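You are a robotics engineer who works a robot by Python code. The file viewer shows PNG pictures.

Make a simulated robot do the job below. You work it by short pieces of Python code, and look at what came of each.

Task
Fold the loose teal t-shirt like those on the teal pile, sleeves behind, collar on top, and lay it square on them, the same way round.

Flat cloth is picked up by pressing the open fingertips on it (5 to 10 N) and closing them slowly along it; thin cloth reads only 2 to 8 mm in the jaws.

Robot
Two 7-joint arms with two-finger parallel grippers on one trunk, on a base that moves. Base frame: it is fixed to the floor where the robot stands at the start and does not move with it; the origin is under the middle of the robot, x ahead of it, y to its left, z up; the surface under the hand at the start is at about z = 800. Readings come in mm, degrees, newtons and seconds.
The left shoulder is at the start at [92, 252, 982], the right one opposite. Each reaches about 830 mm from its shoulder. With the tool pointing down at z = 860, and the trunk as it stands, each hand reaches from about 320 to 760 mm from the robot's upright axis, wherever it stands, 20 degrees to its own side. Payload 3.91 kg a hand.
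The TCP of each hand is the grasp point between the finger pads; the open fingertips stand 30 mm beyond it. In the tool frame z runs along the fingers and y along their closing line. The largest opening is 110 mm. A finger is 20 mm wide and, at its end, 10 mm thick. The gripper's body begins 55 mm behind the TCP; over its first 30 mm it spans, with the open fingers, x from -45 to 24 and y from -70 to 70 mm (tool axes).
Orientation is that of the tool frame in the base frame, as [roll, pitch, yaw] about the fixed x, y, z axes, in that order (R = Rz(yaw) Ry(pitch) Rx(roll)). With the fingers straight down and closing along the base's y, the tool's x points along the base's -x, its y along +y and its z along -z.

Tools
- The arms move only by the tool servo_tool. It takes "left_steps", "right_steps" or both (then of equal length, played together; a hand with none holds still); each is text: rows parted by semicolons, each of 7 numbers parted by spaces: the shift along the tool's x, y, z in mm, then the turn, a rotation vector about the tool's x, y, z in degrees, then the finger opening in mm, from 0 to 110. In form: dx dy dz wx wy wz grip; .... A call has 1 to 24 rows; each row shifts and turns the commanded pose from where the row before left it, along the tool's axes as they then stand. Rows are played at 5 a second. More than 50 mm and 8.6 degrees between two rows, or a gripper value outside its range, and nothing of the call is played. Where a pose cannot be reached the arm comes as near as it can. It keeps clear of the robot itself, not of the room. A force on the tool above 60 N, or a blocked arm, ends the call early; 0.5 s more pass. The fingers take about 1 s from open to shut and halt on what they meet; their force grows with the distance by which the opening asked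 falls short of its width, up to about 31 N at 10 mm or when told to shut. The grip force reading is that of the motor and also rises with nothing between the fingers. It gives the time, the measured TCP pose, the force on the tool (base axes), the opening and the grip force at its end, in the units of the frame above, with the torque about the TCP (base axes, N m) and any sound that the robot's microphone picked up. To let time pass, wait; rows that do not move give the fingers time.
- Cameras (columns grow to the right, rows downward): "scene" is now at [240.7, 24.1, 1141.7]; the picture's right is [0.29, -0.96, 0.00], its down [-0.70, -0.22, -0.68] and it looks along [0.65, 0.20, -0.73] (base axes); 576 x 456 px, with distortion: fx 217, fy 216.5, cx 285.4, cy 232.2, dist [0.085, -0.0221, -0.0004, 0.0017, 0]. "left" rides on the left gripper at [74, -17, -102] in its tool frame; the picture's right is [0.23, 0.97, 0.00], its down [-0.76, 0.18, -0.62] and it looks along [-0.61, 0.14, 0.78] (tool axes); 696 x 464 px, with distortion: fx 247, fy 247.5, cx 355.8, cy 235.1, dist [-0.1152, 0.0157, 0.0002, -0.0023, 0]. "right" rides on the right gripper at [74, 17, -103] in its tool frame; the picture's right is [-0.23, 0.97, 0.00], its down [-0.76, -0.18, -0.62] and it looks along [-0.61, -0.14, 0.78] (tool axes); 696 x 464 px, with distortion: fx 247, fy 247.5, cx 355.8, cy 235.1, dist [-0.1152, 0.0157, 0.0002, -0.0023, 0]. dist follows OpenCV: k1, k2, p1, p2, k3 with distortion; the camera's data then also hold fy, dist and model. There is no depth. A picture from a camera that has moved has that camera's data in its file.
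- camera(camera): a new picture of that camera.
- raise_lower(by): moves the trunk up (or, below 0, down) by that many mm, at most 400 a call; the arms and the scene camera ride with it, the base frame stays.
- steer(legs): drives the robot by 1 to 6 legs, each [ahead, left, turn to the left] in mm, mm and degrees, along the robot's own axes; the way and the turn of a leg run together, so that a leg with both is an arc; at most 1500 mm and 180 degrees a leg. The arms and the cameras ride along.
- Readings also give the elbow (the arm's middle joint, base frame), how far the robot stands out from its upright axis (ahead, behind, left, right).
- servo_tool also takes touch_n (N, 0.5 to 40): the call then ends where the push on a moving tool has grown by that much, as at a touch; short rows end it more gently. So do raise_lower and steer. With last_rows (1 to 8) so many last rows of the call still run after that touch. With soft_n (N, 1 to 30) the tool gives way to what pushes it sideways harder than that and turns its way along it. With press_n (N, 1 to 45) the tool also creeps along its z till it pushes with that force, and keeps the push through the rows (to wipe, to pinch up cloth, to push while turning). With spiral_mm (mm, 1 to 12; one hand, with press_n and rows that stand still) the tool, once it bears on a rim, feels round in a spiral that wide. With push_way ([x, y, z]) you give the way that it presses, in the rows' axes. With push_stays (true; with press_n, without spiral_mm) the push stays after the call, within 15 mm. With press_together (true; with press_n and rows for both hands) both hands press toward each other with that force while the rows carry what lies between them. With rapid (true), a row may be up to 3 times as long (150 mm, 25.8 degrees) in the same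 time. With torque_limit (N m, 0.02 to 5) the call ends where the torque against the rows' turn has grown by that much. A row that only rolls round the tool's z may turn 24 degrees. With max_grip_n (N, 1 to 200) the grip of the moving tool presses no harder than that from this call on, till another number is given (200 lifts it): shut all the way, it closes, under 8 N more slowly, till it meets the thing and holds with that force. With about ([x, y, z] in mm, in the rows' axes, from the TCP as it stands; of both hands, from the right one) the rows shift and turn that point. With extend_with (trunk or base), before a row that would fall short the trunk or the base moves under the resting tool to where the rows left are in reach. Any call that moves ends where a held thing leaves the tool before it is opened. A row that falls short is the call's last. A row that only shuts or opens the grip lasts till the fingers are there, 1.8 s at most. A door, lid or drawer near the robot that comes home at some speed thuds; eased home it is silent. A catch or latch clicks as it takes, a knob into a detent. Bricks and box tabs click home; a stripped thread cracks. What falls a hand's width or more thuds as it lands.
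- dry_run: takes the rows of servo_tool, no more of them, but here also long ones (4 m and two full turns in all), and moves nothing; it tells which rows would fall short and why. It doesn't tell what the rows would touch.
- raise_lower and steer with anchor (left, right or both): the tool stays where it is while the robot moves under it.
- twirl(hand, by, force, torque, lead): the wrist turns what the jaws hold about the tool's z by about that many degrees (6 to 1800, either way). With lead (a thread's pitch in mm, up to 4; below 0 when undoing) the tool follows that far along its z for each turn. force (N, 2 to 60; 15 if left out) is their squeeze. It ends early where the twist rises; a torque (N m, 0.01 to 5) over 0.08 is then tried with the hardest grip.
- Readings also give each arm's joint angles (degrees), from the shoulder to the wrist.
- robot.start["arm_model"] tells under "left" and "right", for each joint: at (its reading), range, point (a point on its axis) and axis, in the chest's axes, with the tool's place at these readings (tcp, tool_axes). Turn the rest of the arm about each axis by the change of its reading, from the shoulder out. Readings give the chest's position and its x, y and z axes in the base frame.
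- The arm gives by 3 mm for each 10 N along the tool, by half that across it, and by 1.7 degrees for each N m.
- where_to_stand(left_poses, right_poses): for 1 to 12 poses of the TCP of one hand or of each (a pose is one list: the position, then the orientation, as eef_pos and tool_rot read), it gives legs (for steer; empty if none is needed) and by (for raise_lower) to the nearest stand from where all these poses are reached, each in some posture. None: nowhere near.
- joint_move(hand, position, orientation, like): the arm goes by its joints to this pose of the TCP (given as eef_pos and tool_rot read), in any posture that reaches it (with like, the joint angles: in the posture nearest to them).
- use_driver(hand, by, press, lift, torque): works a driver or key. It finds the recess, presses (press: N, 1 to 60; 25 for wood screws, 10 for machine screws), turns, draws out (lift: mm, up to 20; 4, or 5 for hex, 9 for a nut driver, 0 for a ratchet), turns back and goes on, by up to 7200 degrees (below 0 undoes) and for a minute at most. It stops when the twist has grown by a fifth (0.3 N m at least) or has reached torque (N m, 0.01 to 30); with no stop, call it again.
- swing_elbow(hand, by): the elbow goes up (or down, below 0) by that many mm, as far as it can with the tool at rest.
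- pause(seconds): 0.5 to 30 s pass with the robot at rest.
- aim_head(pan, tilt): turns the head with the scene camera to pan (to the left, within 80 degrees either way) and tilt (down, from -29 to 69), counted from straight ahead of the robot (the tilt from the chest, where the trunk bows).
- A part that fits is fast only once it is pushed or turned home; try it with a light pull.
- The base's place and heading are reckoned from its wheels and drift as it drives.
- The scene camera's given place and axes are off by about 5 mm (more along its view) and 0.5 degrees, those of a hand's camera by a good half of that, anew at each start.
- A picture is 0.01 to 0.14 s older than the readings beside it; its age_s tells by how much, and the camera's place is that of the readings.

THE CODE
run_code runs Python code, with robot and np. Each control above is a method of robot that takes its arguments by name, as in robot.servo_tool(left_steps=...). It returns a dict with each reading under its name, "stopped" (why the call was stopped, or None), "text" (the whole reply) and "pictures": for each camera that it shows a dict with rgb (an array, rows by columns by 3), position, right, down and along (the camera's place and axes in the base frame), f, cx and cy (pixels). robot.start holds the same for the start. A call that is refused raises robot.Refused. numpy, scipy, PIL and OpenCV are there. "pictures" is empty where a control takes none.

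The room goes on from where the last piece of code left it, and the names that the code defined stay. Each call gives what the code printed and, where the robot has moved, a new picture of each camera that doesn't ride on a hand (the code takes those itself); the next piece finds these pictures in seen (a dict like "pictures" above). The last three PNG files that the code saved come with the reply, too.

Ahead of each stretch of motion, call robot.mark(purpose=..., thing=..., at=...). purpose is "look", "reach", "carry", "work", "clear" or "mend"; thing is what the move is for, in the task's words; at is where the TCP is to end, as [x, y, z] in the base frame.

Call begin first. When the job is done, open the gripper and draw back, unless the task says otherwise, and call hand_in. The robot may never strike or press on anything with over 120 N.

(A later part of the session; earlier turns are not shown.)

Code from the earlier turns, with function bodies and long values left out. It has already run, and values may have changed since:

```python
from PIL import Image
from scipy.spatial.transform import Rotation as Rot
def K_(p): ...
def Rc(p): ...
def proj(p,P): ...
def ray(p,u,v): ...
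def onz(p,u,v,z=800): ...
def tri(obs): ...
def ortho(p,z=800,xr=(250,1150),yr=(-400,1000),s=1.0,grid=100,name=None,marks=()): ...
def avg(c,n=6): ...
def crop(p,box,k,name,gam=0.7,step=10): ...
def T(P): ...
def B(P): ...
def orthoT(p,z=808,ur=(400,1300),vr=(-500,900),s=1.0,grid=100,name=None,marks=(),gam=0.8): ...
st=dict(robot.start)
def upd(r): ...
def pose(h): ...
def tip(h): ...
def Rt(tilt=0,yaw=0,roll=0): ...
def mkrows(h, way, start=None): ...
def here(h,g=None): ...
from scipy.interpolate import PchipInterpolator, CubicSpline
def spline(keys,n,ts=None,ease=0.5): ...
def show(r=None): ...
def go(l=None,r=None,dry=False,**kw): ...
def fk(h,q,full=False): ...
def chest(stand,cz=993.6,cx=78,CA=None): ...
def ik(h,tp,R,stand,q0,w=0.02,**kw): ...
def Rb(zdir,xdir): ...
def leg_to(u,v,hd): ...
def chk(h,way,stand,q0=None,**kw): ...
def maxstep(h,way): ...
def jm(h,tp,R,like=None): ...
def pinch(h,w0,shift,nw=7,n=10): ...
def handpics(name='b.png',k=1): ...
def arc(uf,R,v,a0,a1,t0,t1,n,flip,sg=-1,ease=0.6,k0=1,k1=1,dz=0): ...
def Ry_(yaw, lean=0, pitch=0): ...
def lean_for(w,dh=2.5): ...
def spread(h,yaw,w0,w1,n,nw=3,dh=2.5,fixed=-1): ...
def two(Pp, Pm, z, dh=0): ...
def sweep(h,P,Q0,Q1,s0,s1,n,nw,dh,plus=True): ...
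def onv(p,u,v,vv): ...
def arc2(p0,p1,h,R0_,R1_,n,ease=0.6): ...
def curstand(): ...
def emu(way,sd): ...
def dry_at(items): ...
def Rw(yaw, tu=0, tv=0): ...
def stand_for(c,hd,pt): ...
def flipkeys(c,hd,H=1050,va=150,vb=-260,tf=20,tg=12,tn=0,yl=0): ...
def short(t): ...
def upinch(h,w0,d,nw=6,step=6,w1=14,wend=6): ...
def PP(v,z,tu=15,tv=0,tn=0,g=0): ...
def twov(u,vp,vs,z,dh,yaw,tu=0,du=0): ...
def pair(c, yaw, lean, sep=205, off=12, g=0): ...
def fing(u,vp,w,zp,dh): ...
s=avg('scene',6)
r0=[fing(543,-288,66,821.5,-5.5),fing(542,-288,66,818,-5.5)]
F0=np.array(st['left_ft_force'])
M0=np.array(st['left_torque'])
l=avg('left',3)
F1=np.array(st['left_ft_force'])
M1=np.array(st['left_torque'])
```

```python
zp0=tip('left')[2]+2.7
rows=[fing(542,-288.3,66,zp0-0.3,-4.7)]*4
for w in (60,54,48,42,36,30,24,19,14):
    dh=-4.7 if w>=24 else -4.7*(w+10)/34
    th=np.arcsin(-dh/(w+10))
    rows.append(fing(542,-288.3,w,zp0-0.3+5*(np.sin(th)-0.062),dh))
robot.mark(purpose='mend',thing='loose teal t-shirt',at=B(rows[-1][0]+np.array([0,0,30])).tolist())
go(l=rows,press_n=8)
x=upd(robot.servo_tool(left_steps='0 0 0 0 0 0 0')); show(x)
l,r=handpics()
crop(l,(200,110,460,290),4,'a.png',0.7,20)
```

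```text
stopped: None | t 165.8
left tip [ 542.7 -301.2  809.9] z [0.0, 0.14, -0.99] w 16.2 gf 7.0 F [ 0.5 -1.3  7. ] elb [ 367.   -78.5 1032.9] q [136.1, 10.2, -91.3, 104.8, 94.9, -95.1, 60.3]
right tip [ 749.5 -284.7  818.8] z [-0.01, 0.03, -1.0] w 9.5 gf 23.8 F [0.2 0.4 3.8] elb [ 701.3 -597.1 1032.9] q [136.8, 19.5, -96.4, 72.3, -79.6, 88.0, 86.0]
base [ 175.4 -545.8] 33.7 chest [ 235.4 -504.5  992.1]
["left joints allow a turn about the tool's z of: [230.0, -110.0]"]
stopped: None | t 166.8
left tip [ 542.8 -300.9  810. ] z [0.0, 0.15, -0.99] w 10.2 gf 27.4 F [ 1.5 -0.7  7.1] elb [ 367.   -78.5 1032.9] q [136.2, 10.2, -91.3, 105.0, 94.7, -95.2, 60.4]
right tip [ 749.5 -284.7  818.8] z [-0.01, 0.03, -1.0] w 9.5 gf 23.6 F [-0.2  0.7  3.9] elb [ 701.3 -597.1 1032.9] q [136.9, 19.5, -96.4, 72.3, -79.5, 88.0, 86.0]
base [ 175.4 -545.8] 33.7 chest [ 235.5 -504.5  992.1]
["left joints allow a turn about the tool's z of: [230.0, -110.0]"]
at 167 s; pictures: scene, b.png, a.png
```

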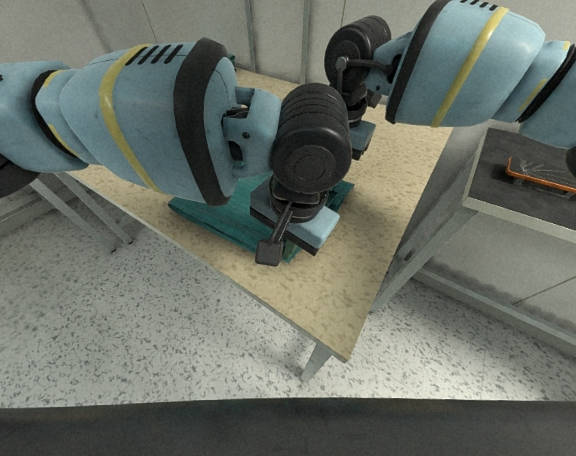

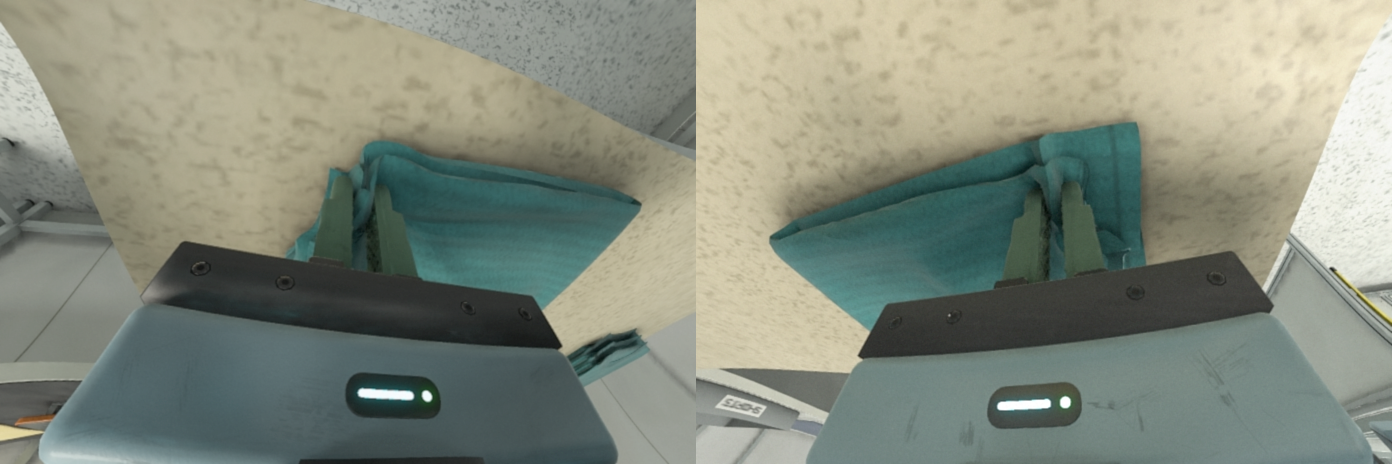

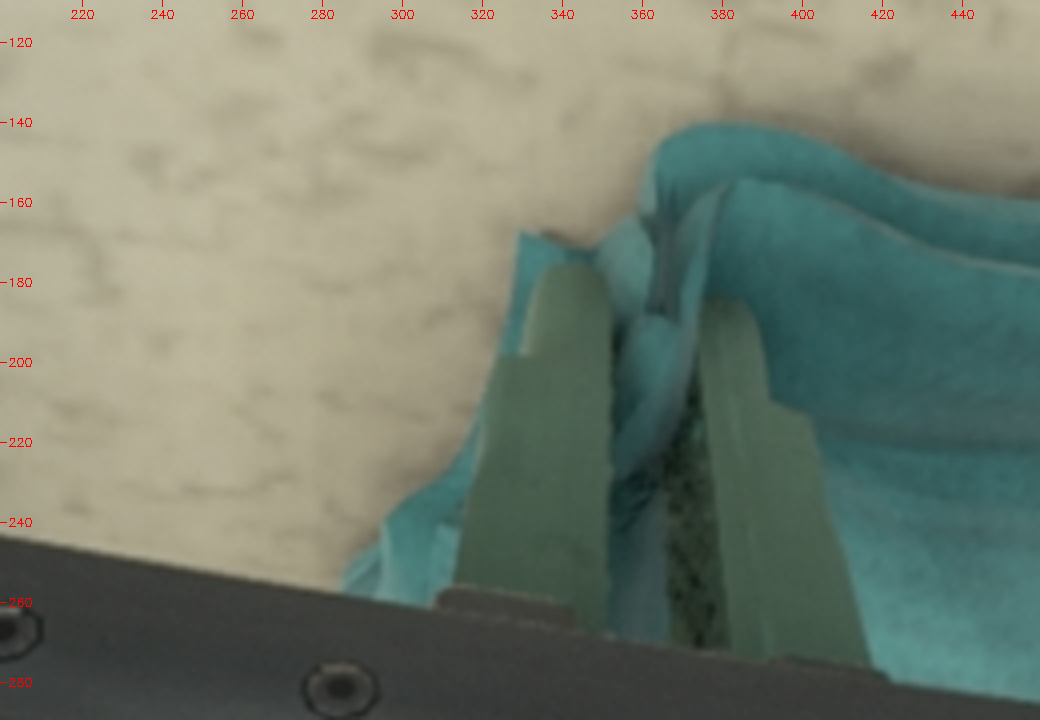

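```python
def pair2(c,yaw,lean,a=0,sep=206,off=16,g=0,dz=0):
    Rz=Rot.from_euler('z',yaw,degrees=True).as_matrix(); c=np.array(c,float); a=np.radians(a)
    o=np.array([-sep/2,-off/2*np.cos(a),off/2*np.sin(a)-dz/2])
    return ((c+Rz@o,Rz@Rw(0,0,lean),g),(c-Rz@o,Rz@Rw(-180,0,lean),g))
K=[pair2((646,-291,824),0,5,0,dz=7),pair2((647,-286,845),0,6,10,dz=5),pair2((648,-277,872),-1,8,20,dz=3),pair2((650,-267,900),-3,10,30)]
L=[k[0] for k in K];R_=[k[1] for k in K]
x=go(l=L,r=R_,dry=True)
if 'short' not in x['text']:
    robot.mark(purpose='carry',thing='loose teal t-shirt',at=B(L[-1][0]+np.array([0,0,30])).tolist())
    go(l=L,r=R_)
    l,r=handpics()
```

```text
every row is in reach
stopped: None | t 171.4
left tip [ 547.1 -267.   900.9] z [0.0, 0.17, -0.99] w 9.8 gf 25.3 F [ 0.6  0.8 -0.6] elb [ 344.5  -73.7 1087. ] q [145.4, 13.1, -86.9, 99.7, 103.2, -101.8, 50.8]
right tip [ 752.5 -265.5  893.8] z [0.02, 0.17, -0.99] w 9.2 gf 23.2 F [-0.3  0.3 -0.9] elb [ 696.9 -604.3 1063.1] q [141.8, 20.1, -91.6, 71.4, -77.9, 87.8, 88.7]
base [ 175.3 -545.8] 33.7 chest [ 236.  -504.   991.9]
["left joints allow a turn about the tool's z of: [220.0, -130.0]", "right joints allow a turn about the tool's z of: [80.0, -260.0]"]
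at 172 s; pictures: scene, b.png
```

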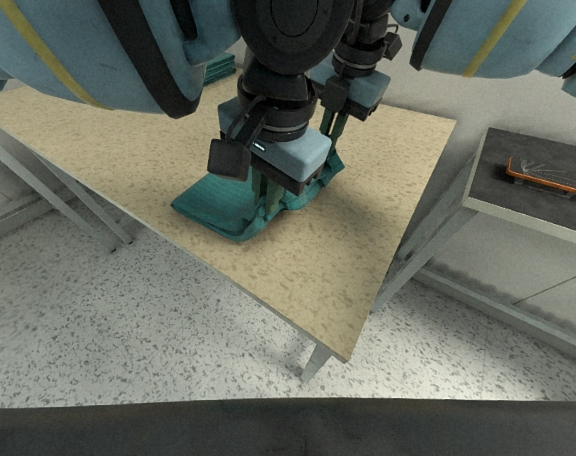

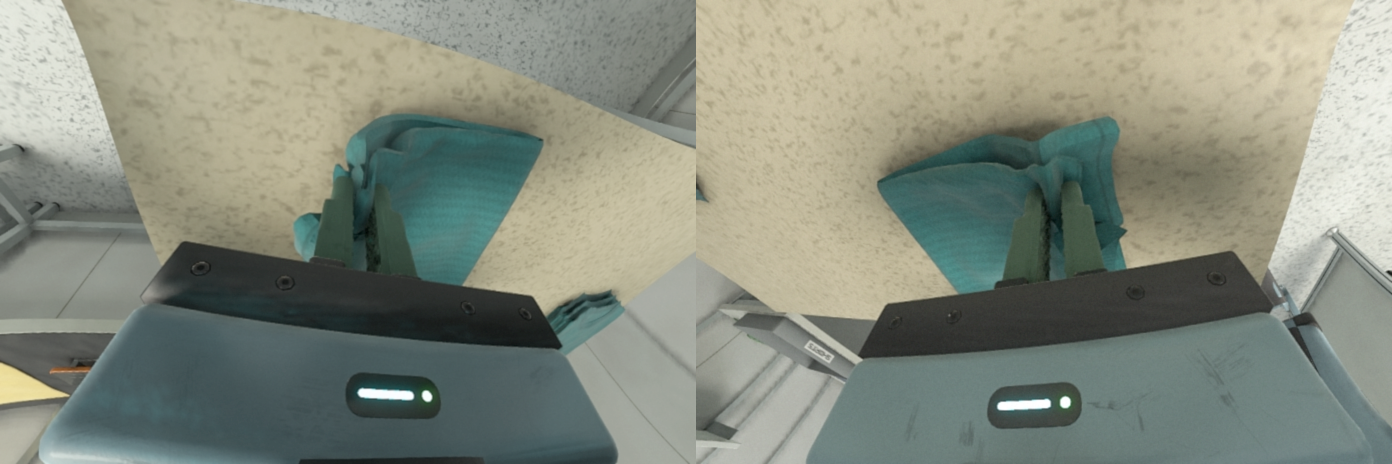

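```python
def pairpath(keys,n,ease=0.4,ts=None,**kw):
    K=np.array([[*k[0],*k[1:]] for k in keys],float)
    if ts is None: ts=np.r_[0,np.cumsum(np.linalg.norm(np.diff(K[:,:3],axis=0),axis=1)+2*np.abs(np.diff(K[:,3]))+1.5*np.abs(np.diff(K[:,4])))]
    ts=np.asarray(ts,float); ts=(ts-ts[0])/(ts[-1]-ts[0])
    s=np.arange(1,n+1)/n; s=np.clip((1-ease)*s+ease*(3*s*s-2*s**3),0,1)
    f=PchipInterpolator(ts,K); P=[pair2(q[:3],q[3],q[4],q[5],**kw) for q in f(s)]
    return [p[0] for p in P],[p[1] for p in P]
keys=[((650,-267,897),-3,10,30),((660,-230,970),-13,17,55),((690,-200,1060),-36,35,80),((720,-180,1130),-54,53,90),((725,-178,1165),-56.3,60,90)]
L,R_=pairpath(keys,20)
print(maxstep(L) if True else '',maxstep(R_))
x=go(l=L,r=R_,dry=True)
```

```text
Traceback (most recent call last):
  File "code74", line 10, in <module>
    print(maxstep(L) if True else '',maxstep(R_))
          ~~~~~~~^^^
TypeError: maxstep() missing 1 required positional argument: 'way'
at 172 s; pictures: none, as the robot has not moved
```

```python
print(maxstep('left',L),maxstep('right',R_))
x=go(l=L,r=R_,dry=True)
if 'short' not in x['text']:
    robot.mark(purpose='carry',thing='loose teal t-shirt',at=B(L[-1][0]-30*L[-1][1][:,2]).tolist())
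    go(l=L,r=R_)
    l,r=handpics()
    s=avg('scene',3); crop(s,(0,0,576,456),2,'a.png',0.8,50)
```

```text
(np.float64(19.0), np.float64(5.2)) (np.float64(14.4), np.float64(5.2))
every row is in reach
stopped: None | t 176.3
left tip [ 669.1  -93.4 1173.3] z [0.72, 0.48, -0.5] w 9.2 gf 23.9 F [0.9 0.9 0.1] elb [ 286.5  -47.9 1134.3] q [154.3, 22.3, -73.7, 85.7, 60.1, -90.1, -31.2]
right tip [ 783.7 -264.  1156.9] z [0.72, 0.48, -0.51] w 8.0 gf 18.8 F [ 0.3  0.1 -0.4] elb [ 681.8 -635.9 1124.9] q [152.5, 23.3, -73.7, 88.1, -121.0, 90.4, 150.3]
base [ 175.4 -545.8] 33.7 chest [ 236.  -504.   991.8]
["left joints allow a turn about the tool's z of: [140.0, -250.0]", "right joints allow a turn about the tool's z of: [50.0, -320.0]"]
at 177 s; pictures: scene, b.png, a.png
```

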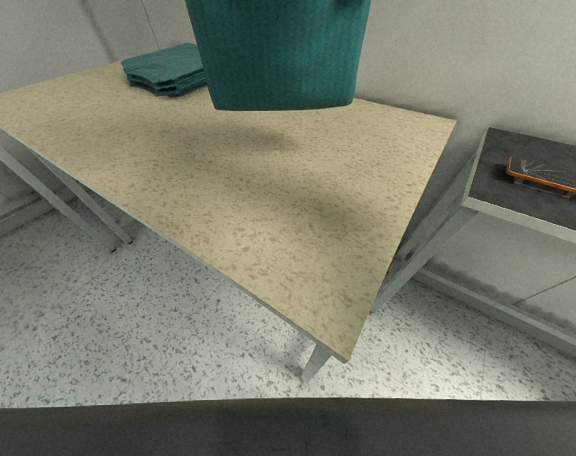

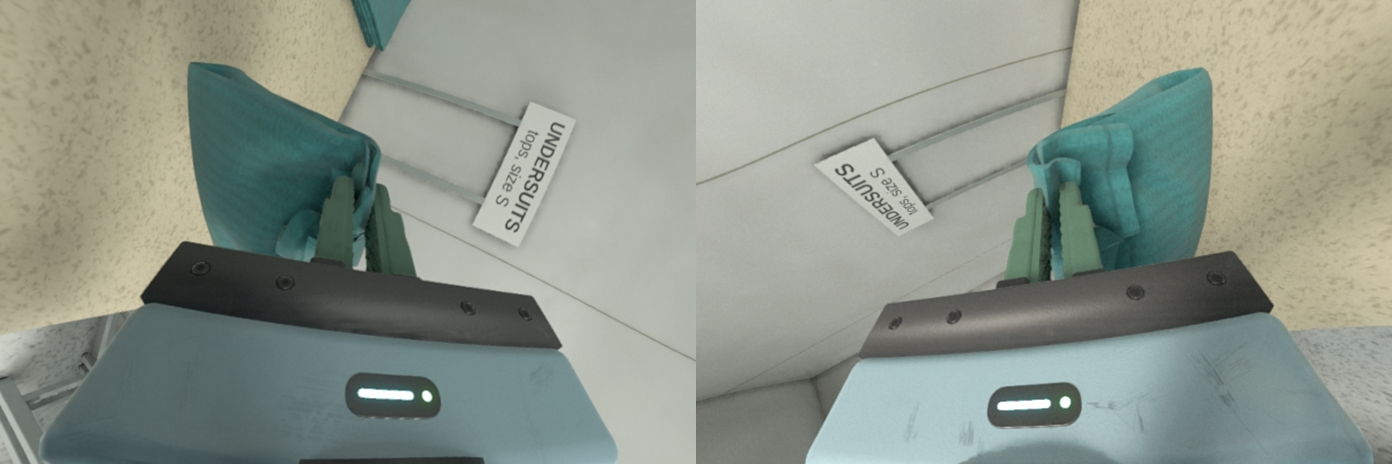

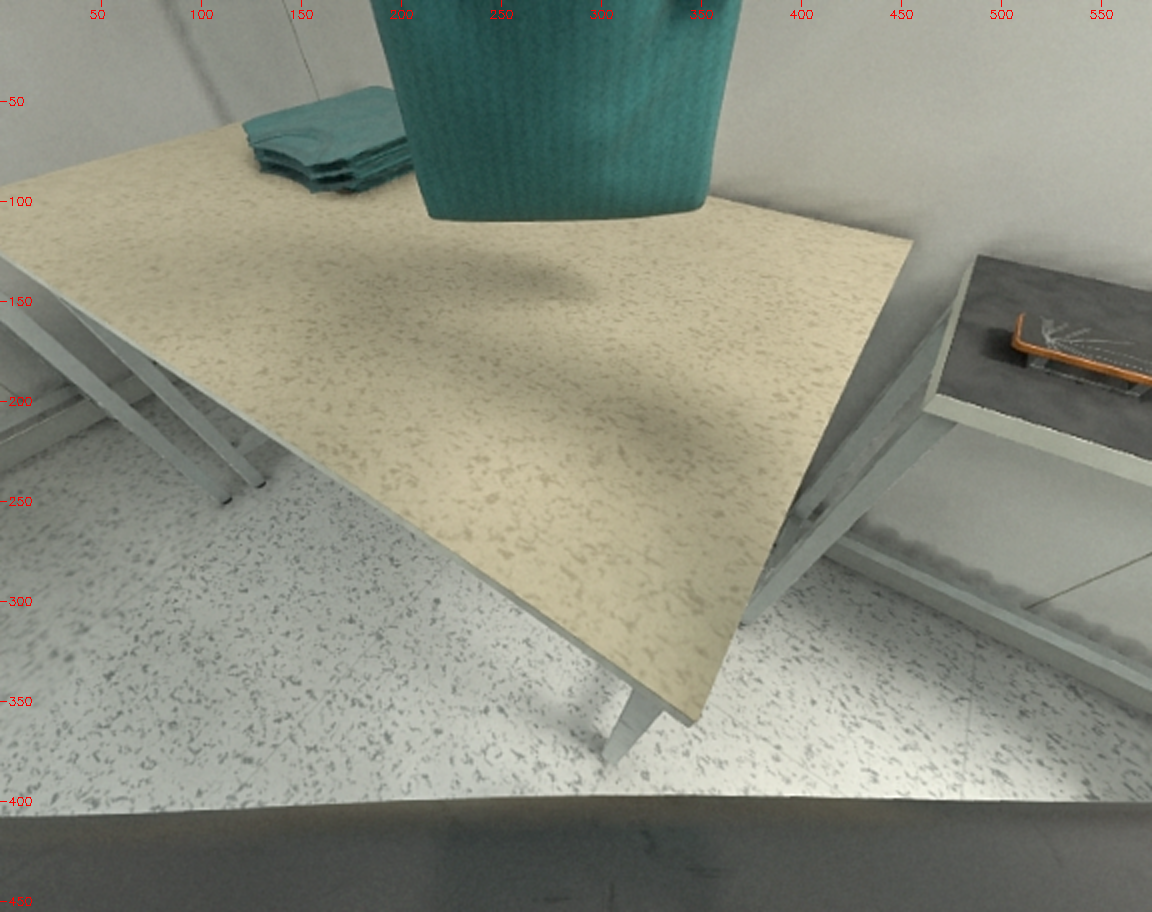

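```python
print(robot.start['stands out'] if 'stands out' in robot.start else None, st['stands out'])
l=avg('left',3);r=avg('right',3);s=avg('scene',3)
crop(l,(150,0,620,290),2,'a.png',0.8,20)
crop(r,(90,30,560,300),2,'b.png',0.8,20)
```

```text
[580.0, 320.0, 570.0, 320.0] [680.0, 320.0, 420.0, 430.0]
at 180 s; pictures: a.png, b.png
```

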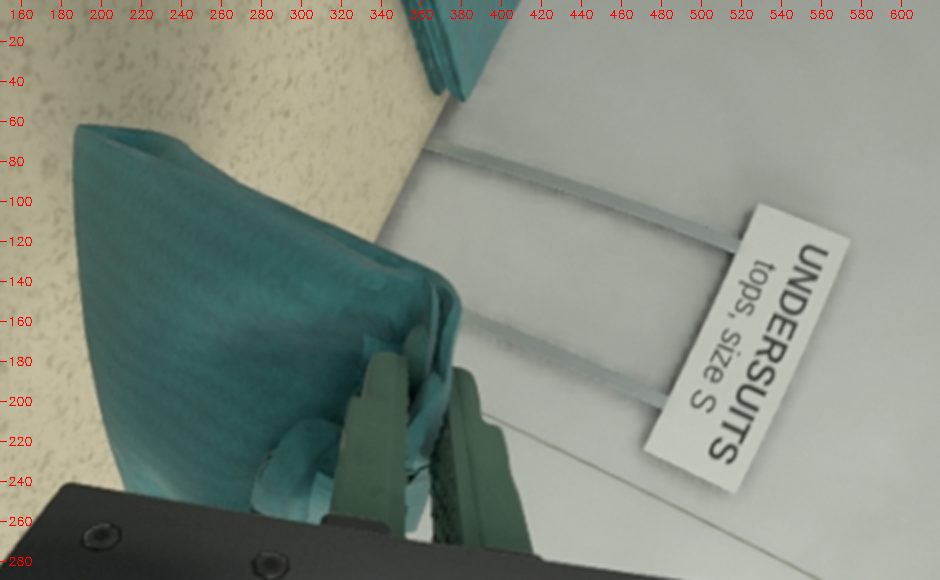

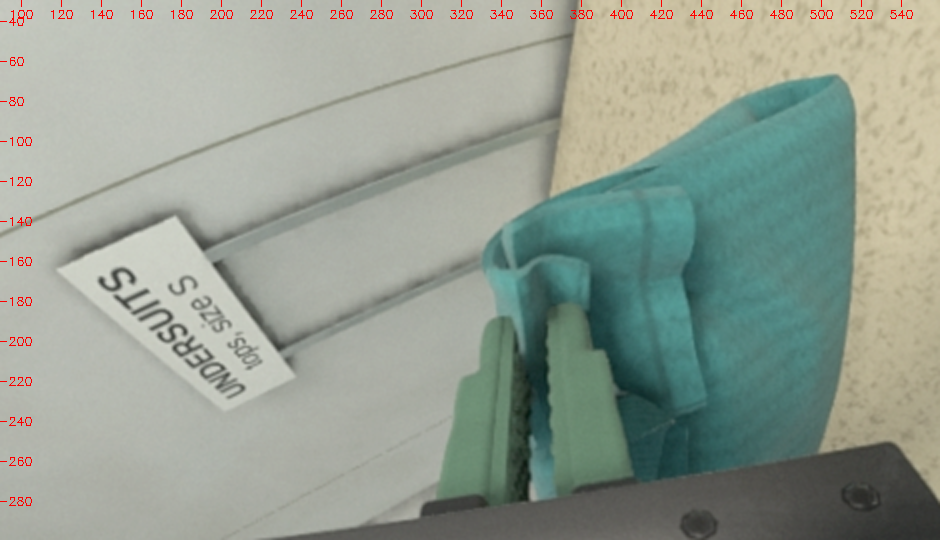

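```python
for nm,a,b in [('sign TL',(574.5,119),(202,235)),('sign BL',(529,101),(237,217.5)),('sign BR',(471,224),(177.5,137)),('sign TR',(517,245.5),(117,164))]:
    X,e=tri([(l,*a),(r,*b)]); print(nm,T(X).round(0),np.round(e,1))
X,e=tri([(l,188,62.5),(s,214.5,109)]);print('BL',T(X).round(0),np.round(e,1))
X,e=tri([(r,511,68),(s,352,103.5)]);print('BR',T(X).round(0),np.round(e,1))
print(tip('left'),tip('right'))
```

```text
sign TL [1240.  397. 1430.] [4.6 4.6]
sign BL [1237.  392. 1298.] [4.7 4.7]
sign BR [1239.    9. 1300.] [1.1 1.1]
sign TR [1245.   13. 1436.] [3.2 3.2]
BL [682. -41. 937.] [2.4 2.4]
BR [ 833. -265.  943.] [3.9 3.9]
[ 669.1  -93.4 1173.3] [ 783.7 -264.  1156.9]
at 180 s; pictures: none, as the robot has not moved
```

```python
lay=[((1060,500,1150),-90,60,90),((1150,500,1110),-90,62,90),((1145,500,1082),-90,60,90),((1075,500,1020),-90,50,70),((1020,500,975),-90,38,50),((965,500,925),-90,22,30),((915,500,868),-90,0,0),((880,500,930),-90,0,0)]
for sd in [(260,440,0),(290,440,0),(310,440,0),(290,460,0)]:
    print(sd,dry_at([(sd,*pair2(*k)) for k in lay]))
print(leg_to(290,440,0))
```

```text
(260, 440, 0) left hand would fall short: row 2, 3 (row 2: the arm is stretched; short by 25.0 mm and 0.0 degrees)
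right hand would fall short: row 2, 3, 4 (row 2: the arm would meet the robot's body; short by 65.0 mm and 1.0 degrees)
(290, 440, 0) right hand would fall short: row 2, 3 (row 2: the arm is stretched; short by 20.0 mm and 0.0 degrees)
(310, 440, 0) every row is in reach
(290, 460, 0) right hand would fall short: row 2 (row 2: the arm is stretched; short by 8.0 mm and 0.0 degrees)
[401.2167206760908, 923.5314552128276, -33.7]
at 184 s; pictures: scene
```

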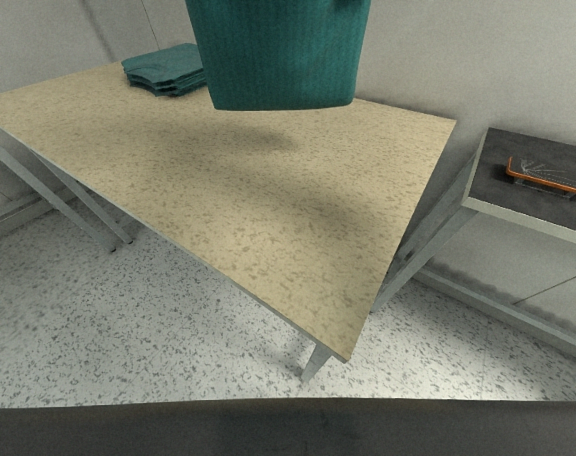

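```python
s=avg('scene',2)
print(T(onz(s,114,250,0)).round(0),T(onz(s,131,243,0)).round(0))
crop(s,(0,80,200,300),4,'a.png',0.7,20)
print(dry_at([((316,448,0),*pair2(*k)) for k in lay]))
print([k for k in robot.start['pictures']])
Image.fromarray(robot.start['pictures']['left']['rgb']).save('b.png')
```

```text
[425. 862.   0.] [509. 828.   0.]
every row is in reach
['scene', 'right', 'left']
at 188 s; pictures: scene, a.png, b.png
```

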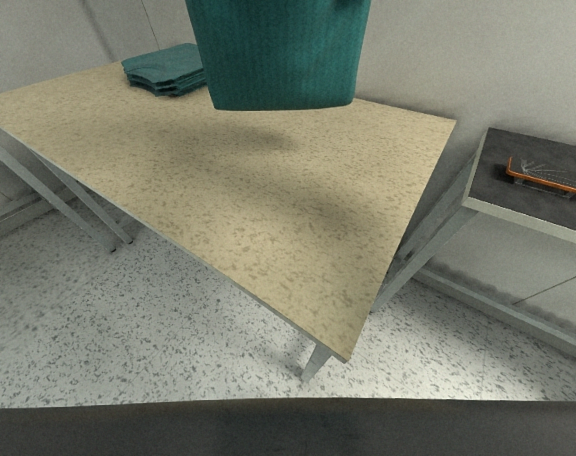

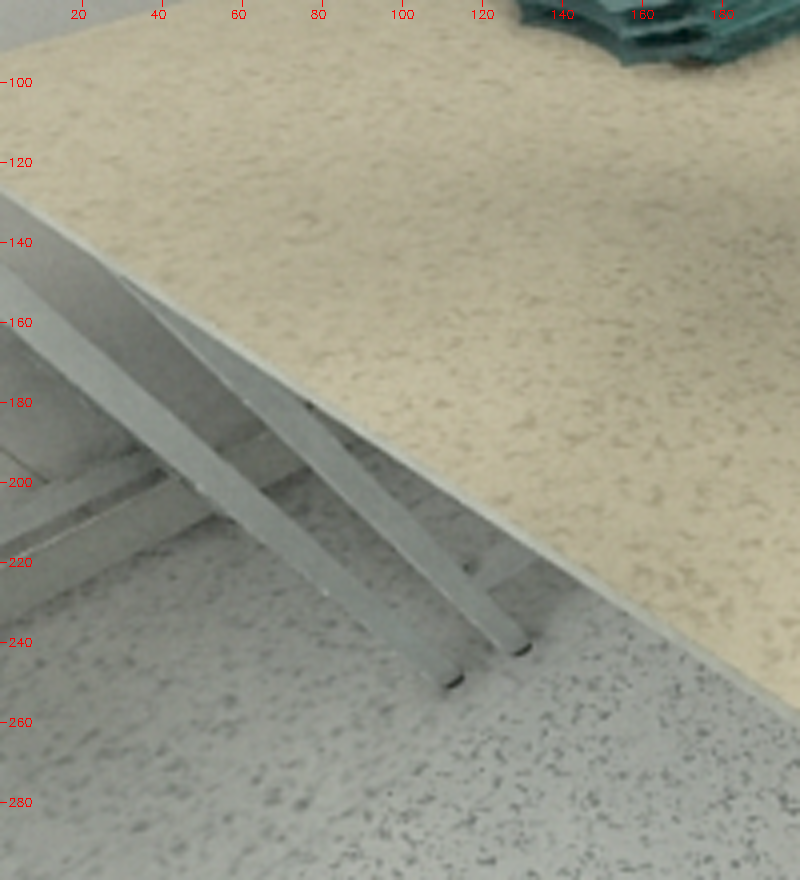

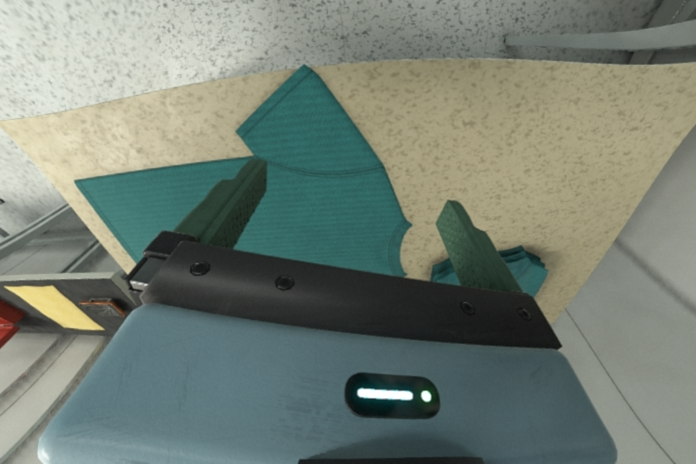

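```python
print(curstand(),tip('left'),tip('right'),st['left_grip_width'],st['right_grip_width'])
c=curstand()
if c[1]<-500:
    leg=leg_to(314,448,0); print(leg)
    robot.mark(purpose='carry',thing='loose teal t-shirt',at=B((950,551,1188)).tolist())
    x=upd(robot.steer(legs=[leg])); show(x); print(x['text'][:300])
l,r=handpics()
s=avg('scene',3); crop(s,(0,0,576,456),2,'a.png',0.8,50)
```

```text
(np.float64(175.37918521370938), np.float64(-545.8259075875526), 33.7) [ 669.1  -93.4 1173.3] [ 783.7 -264.  1156.9] 9.2 8.0
[426.87350004353425, 924.2413688963476, -33.7]
Traceback (most recent call last):
  File "code80", line 6, in <module>
    x=upd(robot.steer(legs=[leg])); show(x); print(x['text'][:300])
          ~~~~~~~~~~~^^^^^^^^^^^^
Refused: the controller broke the call off; the robot may have moved
at 196 s; pictures: scene
```

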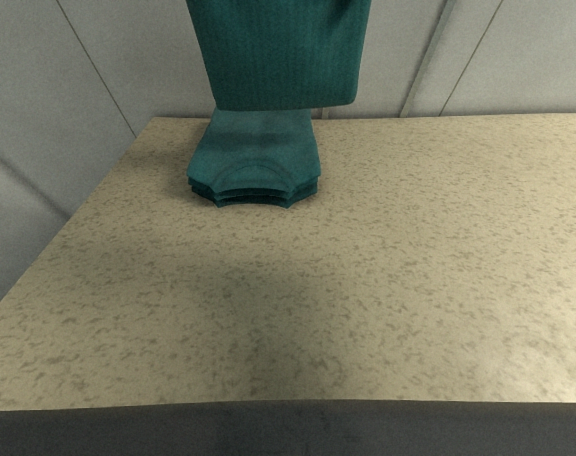

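```python
x=upd(robot.pause(seconds=0.5)); print(x['text']); show(x)
print(curstand())
l,r=handpics()
s=avg('scene',3); crop(s,(0,0,576,456),2,'a.png',0.8,50)
```

```text
time_s: 197.8
left_eef_pos: [724.5, 789.2, 1187.7]
left_tool_rot: [119.8, 0.0, 107.4]
left_ft_force: [1.1, 1.1, -0.2]
left_mean force: [1.08, 1.07, -0.22]
left_torque: [-0.18, 0.12, -0.05]
left_grip_width: 9.0
left_gripper_force: 23.8
left_joint angles: [154.2, 22.5, -73.8, 86.1, 59.9, -90.0, -30.9]
left_elbow: [394.2, 948.1, 1134.0]
right_eef_pos: [787.7, 593.1, 1171.8]
right_tool_rot: [-120.2, 0.3, -72.5]
right_ft_force: [0.2, 0.0, -0.5]
right_mean force: [0.19, 0.0, -0.39]
right_torque: [-0.06, 0.06, 0.07]
right_grip_width: 7.8
right_gripper_force: 18.0
right_joint angles: [152.3, 23.5, -73.6, 88.4, -121.1, 90.0, 150.5]
right_elbow: [612.1, 271.0, 1123.8]
trunk travel left (down, up): [-239.0, 276.0]
robot x, y, heading: [148.7, 501.1, 17.5]
stands out: [680.0, 320.0, 420.0, 430.0]
chest position: [219.3, 522.9, 991.7]
chest axes: [[0.7632, 0.2411, -0.5995], [-0.3012, 0.9536, 0.0], [0.5716, 0.1806, 0.8004]]
head pan, tilt: [0.0, 51.9]
stopped: None | t 197.8
left tip [ 949.6  543.1 1172.8] z [0.87, 0.01, -0.5] w 9.0 gf 23.8 F [ 1.4  0.7 -0.2] elb [ 654.2  791.4 1134. ] q [154.2, 22.5, -73.8, 86.1, 59.9, -90.0, -30.9]
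right tip [ 952.6  337.2 1156.7] z [0.86, 0.01, -0.5] w 7.8 gf 18.0 F [ 0.2 -0.1 -0.5] elb [ 664.6   80.2 1123.8] q [152.3, 23.5, -73.6, 88.4, -121.1, 90.0, 150.5]
base [288.7 435.7] 0.5 chest [362.6 435.9 991.7]
(np.float64(288.7099784482668), np.float64(435.7286407208062), 0.5)
at 199 s; pictures: scene, b.png, a.png
```

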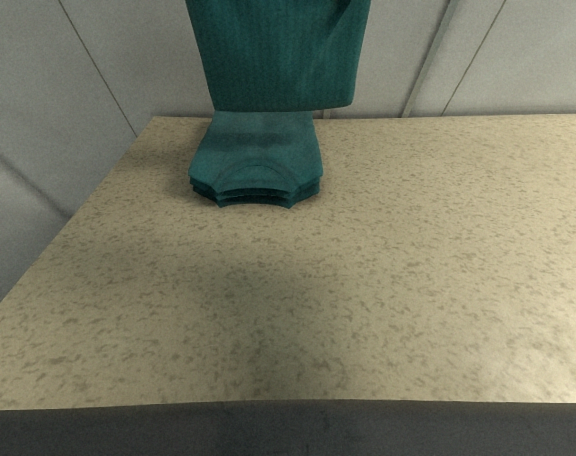

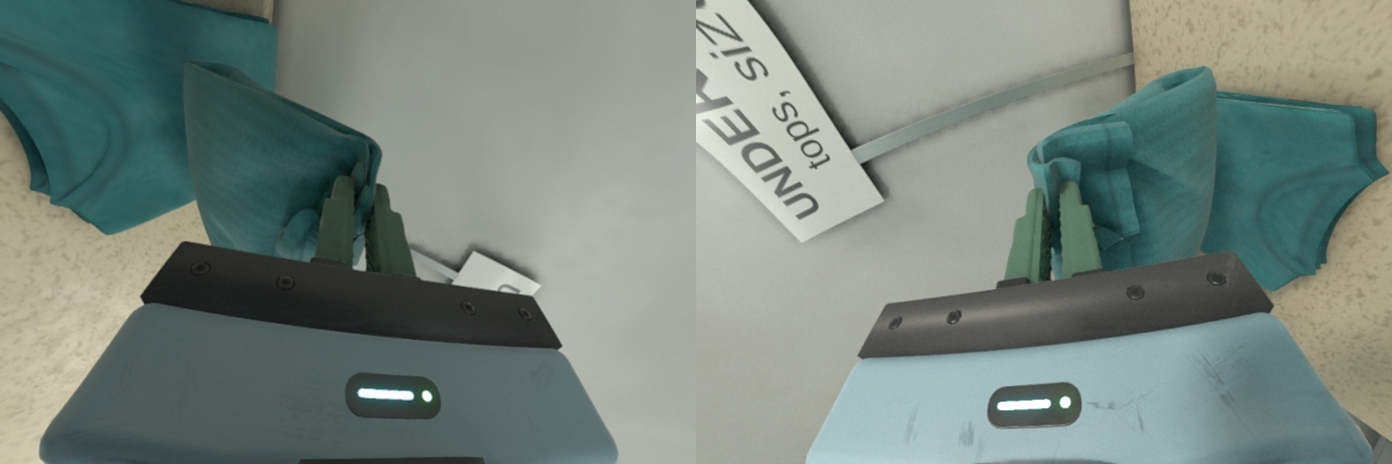

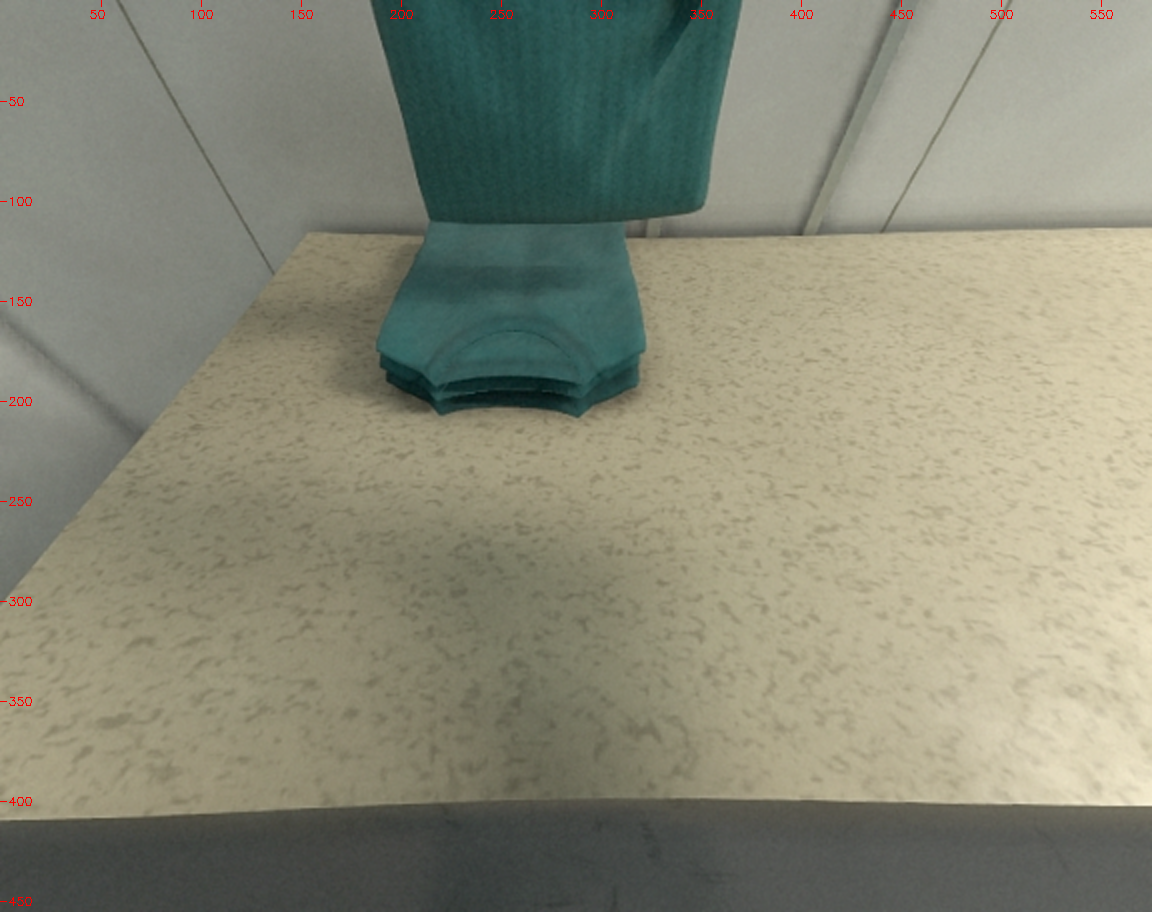

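```python
l=avg('left',4);r=avg('right',4);s2=avg('scene',4)
print(np.abs(s2['rgb'].astype(float)-s['rgb']).mean(),T(s['position']),T(s2['position']),T(l['position']),T(r['position']))
s=s2
A=[orthoT(p,857,(760,1260),(300,700),1.4,50) for p in (l,s,r)]
Image.fromarray(np.hstack(A)).save('a.png')
crop(s,(175,95,340,220),7,'b.png',0.6,10)
```

```text
1.5379939286874593 [ 527.   437.3 1133. ] [ 527.   437.3 1133. ] [ 825.3  616.  1223.3] [ 829.8  262.5 1208.2]
at 199 s; pictures: a.png, b.png
```

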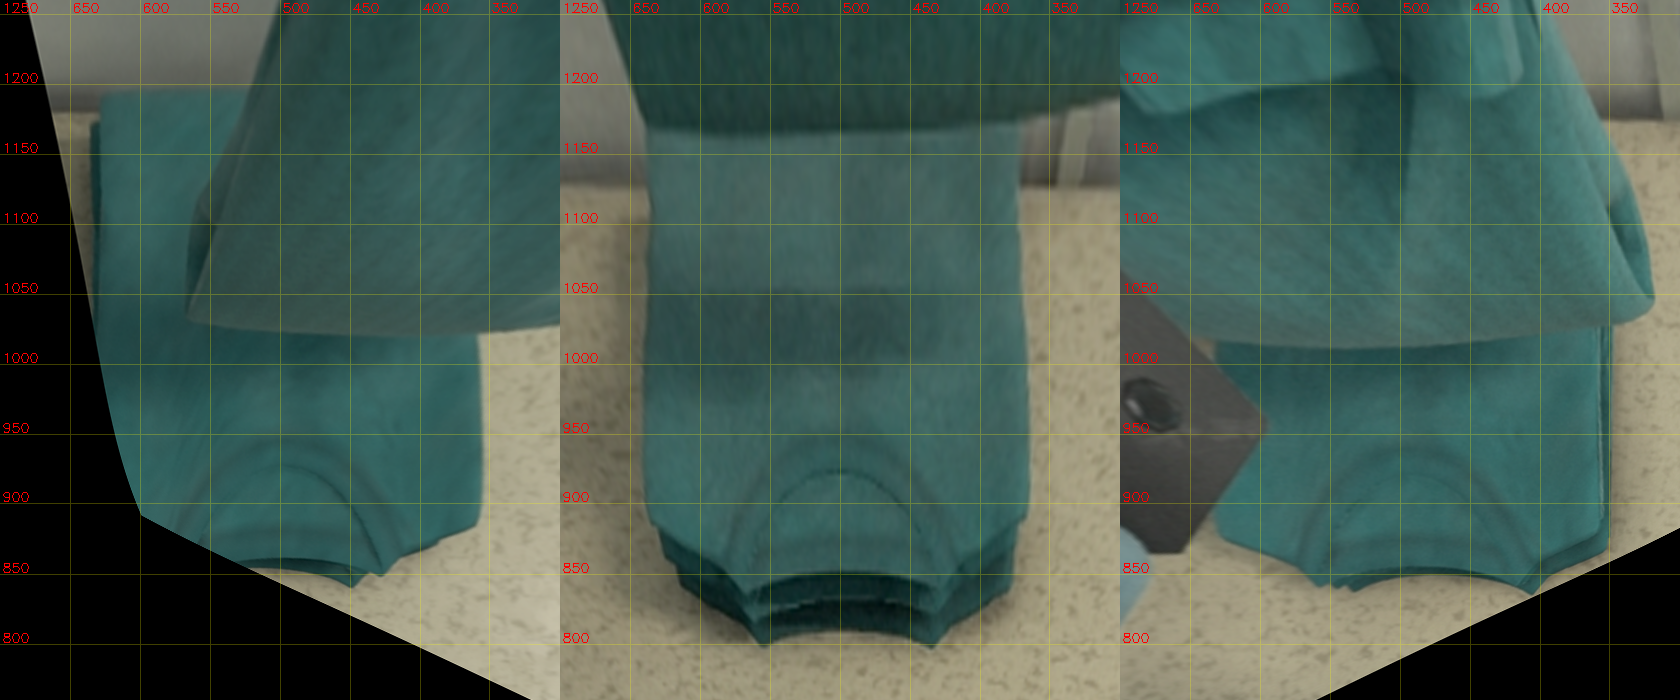

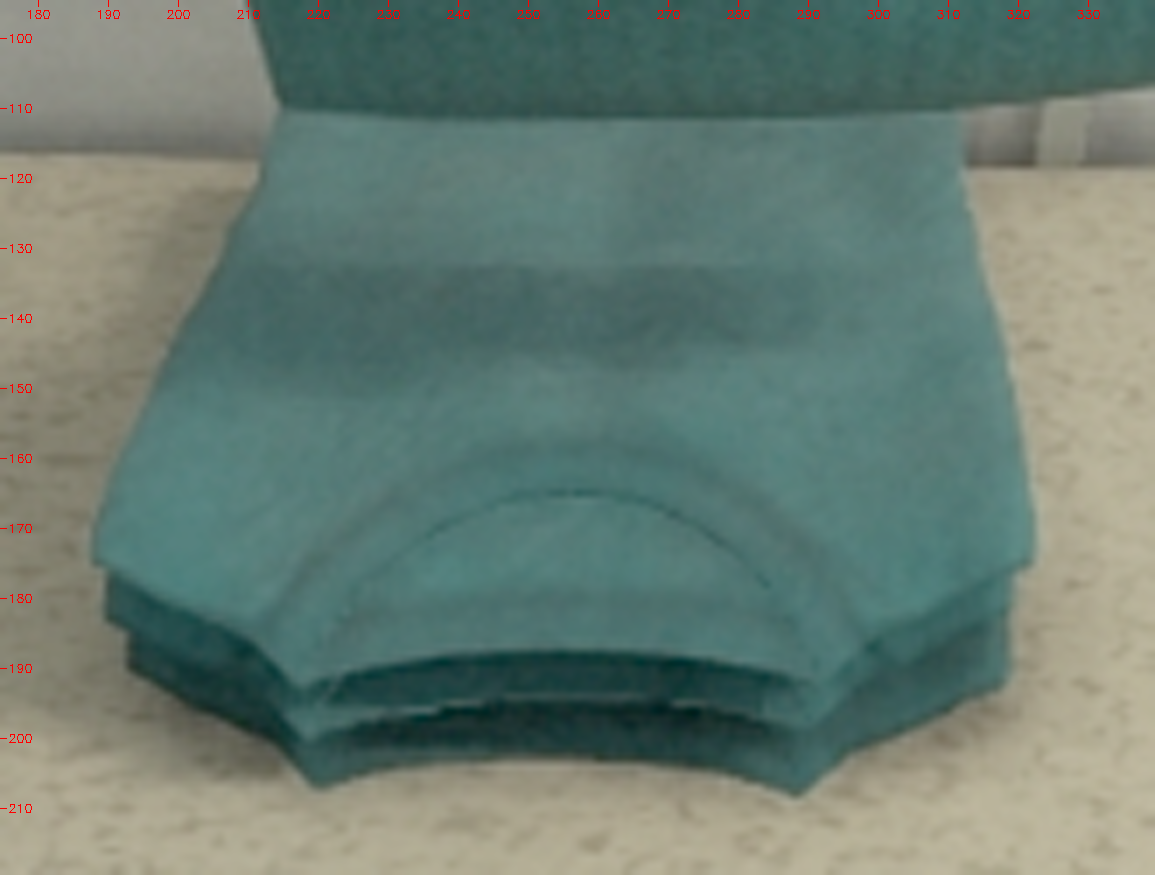

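```python
for ln in (68,74,80):
    lay=[((1060,470,1150),-90,66,90),((1153,493,1112),-90,ln,90),((1148,493,1082),-90,ln-2,90),((1120,493,1055),-90,ln-8,85),((1078,493,1020),-90,55,70),((1023,493,975),-90,40,50),((968,493,925),-90,22,30),((918,493,868),-90,0,0),((880,493,930),-90,0,0)]
    P=[pair2(*k) for k in lay]
    print(ln); x=go(l=[p[0] for p in P],r=[p[1] for p in P],dry=True)
print([T(onz(s,*q,801)).round(0) for q in [(152,116),(340,118),(570,114),(0,301)]])
```

```text
68
every row is in reach
74
every row is in reach
80
every row is in reach
[array([1245.,  862.,  801.]), array([1250.,  272.,  801.]), array([1240., -395.,  801.]), array([654., 858., 801.])]
at 199 s; pictures: scene
```

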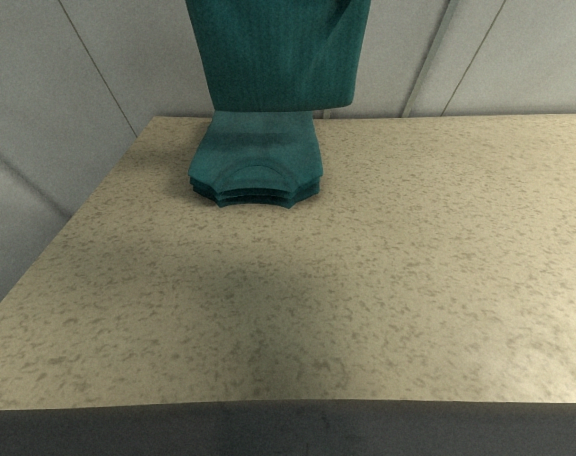

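```python
c0=(tip('left')+tip('right'))/2
keys=[(tuple(c0),-89.5,60,90),((1060,472,1148),-90,65,90),((1149,493,1114),-90,68,90)]
L,R_=pairpath(keys,16,ease=0.9)
x=go(l=L,r=R_,dry=True)
if 'short' not in x['text']:
    robot.mark(purpose='carry',thing='loose teal t-shirt',at=B(L[-1][0]-30*L[-1][1][:,2]).tolist())
    go(l=L,r=R_)
    l,r=handpics()
    s=avg('scene',3); crop(s,(170,20,350,220),5,'a.png',0.6,10)
```

```text
every row is in reach
stopped: None | t 202.9
left tip [1149.1  597.  1122.1] z [0.93, 0.0, -0.38] w 9.0 gf 23.9 F [ 1.4  0.4 -0.5] elb [ 692.1  724.4 1082.9] q [143.7, 10.8, -76.2, 42.4, 51.4, -55.8, -52.8]
right tip [1149.   391.2 1106.6] z [0.93, 0.0, -0.37] w 7.8 gf 17.9 F [-0.2 -0.2 -0.3] elb [ 691.8  248.7 1083. ] q [144.2, -5.6, -77.6, 27.6, -132.4, 54.5, 131.8]
base [288.7 435.7] 0.5 chest [363.  435.8 991.2]
["left joints allow a turn about the tool's z of: [120.0, -250.0]", "right joints allow a turn about the tool's z of: [40.0, -310.0]"]
at 204 s; pictures: scene, b.png, a.png
```

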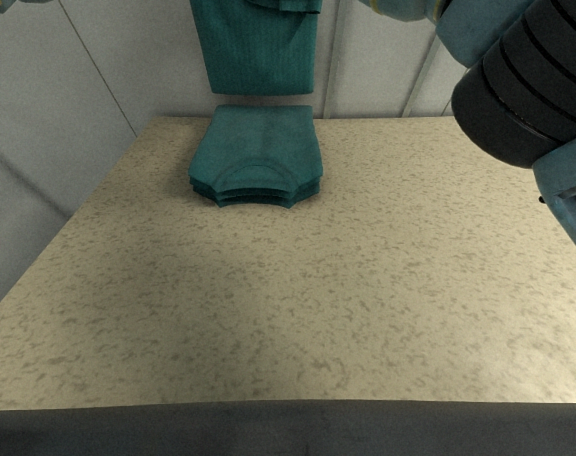

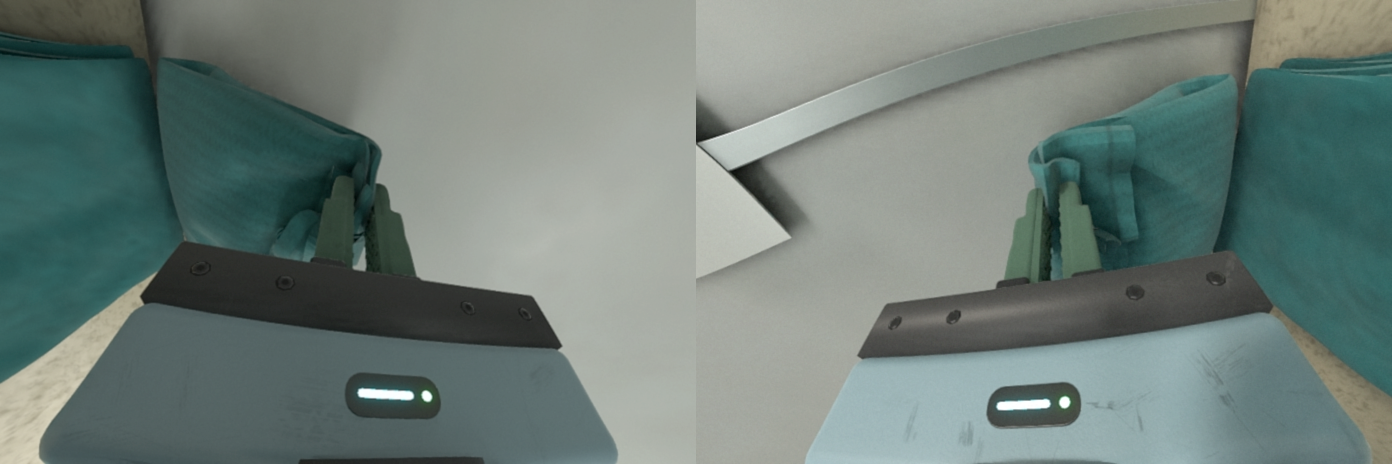

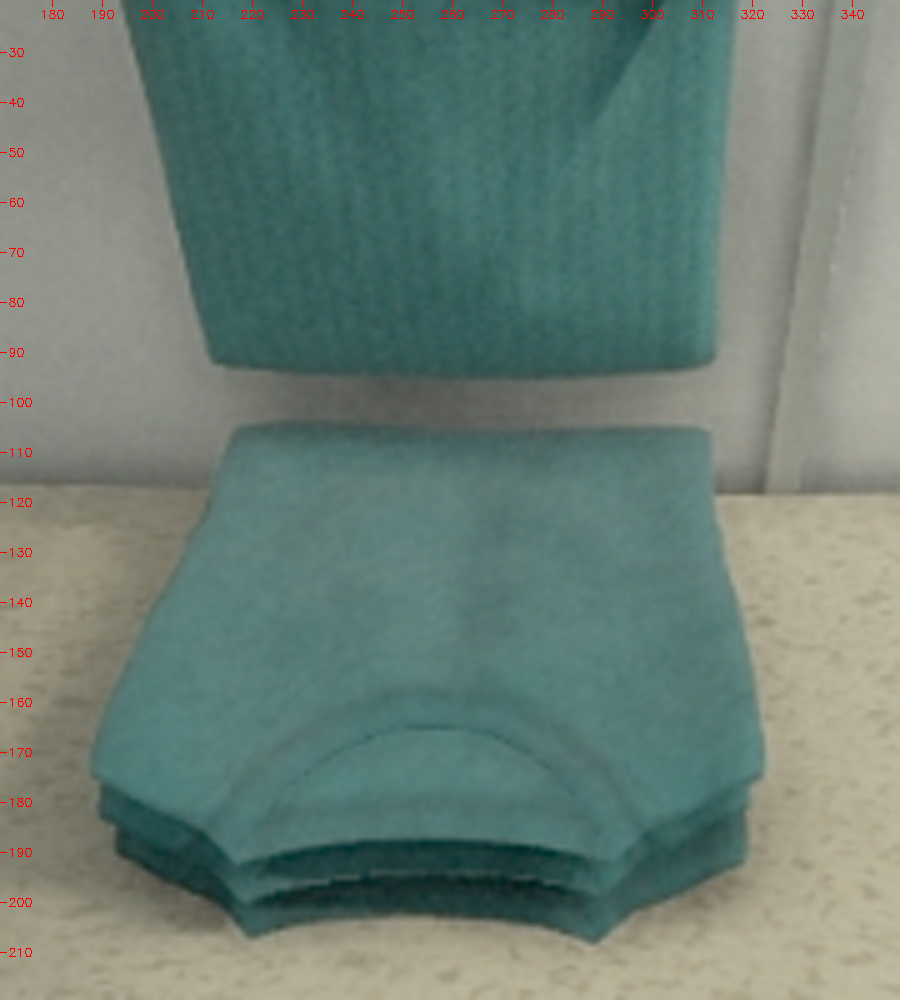

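```python
l=avg('left',4);r=avg('right',4);s=avg('scene',4)
crop(l,(100,20,260,130),6,'a.png',0.6,10)
crop(r,(460,30,620,140),6,'b.png',0.6,10)
for nm,o in [('fold L',[(l,160,59),(s,212,92)]),('fold R',[(r,537,75),(s,312.5,91.5)]),('pile L',[(l,146,60),(s,216.5,105)]),('pile R',[(r,555,71),(s,311.5,105.5)])]:
    X,e=tri(o);print(nm,T(X).round(0),np.round(e,1))
print(T(onz(l,146,60,857)).round(0),T(onz(r,555,71,857)).round(0))
```

```text
fold L [1189.  637.  894.] [3.5 3.5]
fold R [1194.  369.  892.] [3.3 3.3]
pile L [1194.  633.  862.] [5.2 5.2]
pile R [1197.  369.  858.] [1.8 1.8]
[1200.  627.  857.] [1197.  367.  857.]
at 207 s; pictures: a.png, b.png
```

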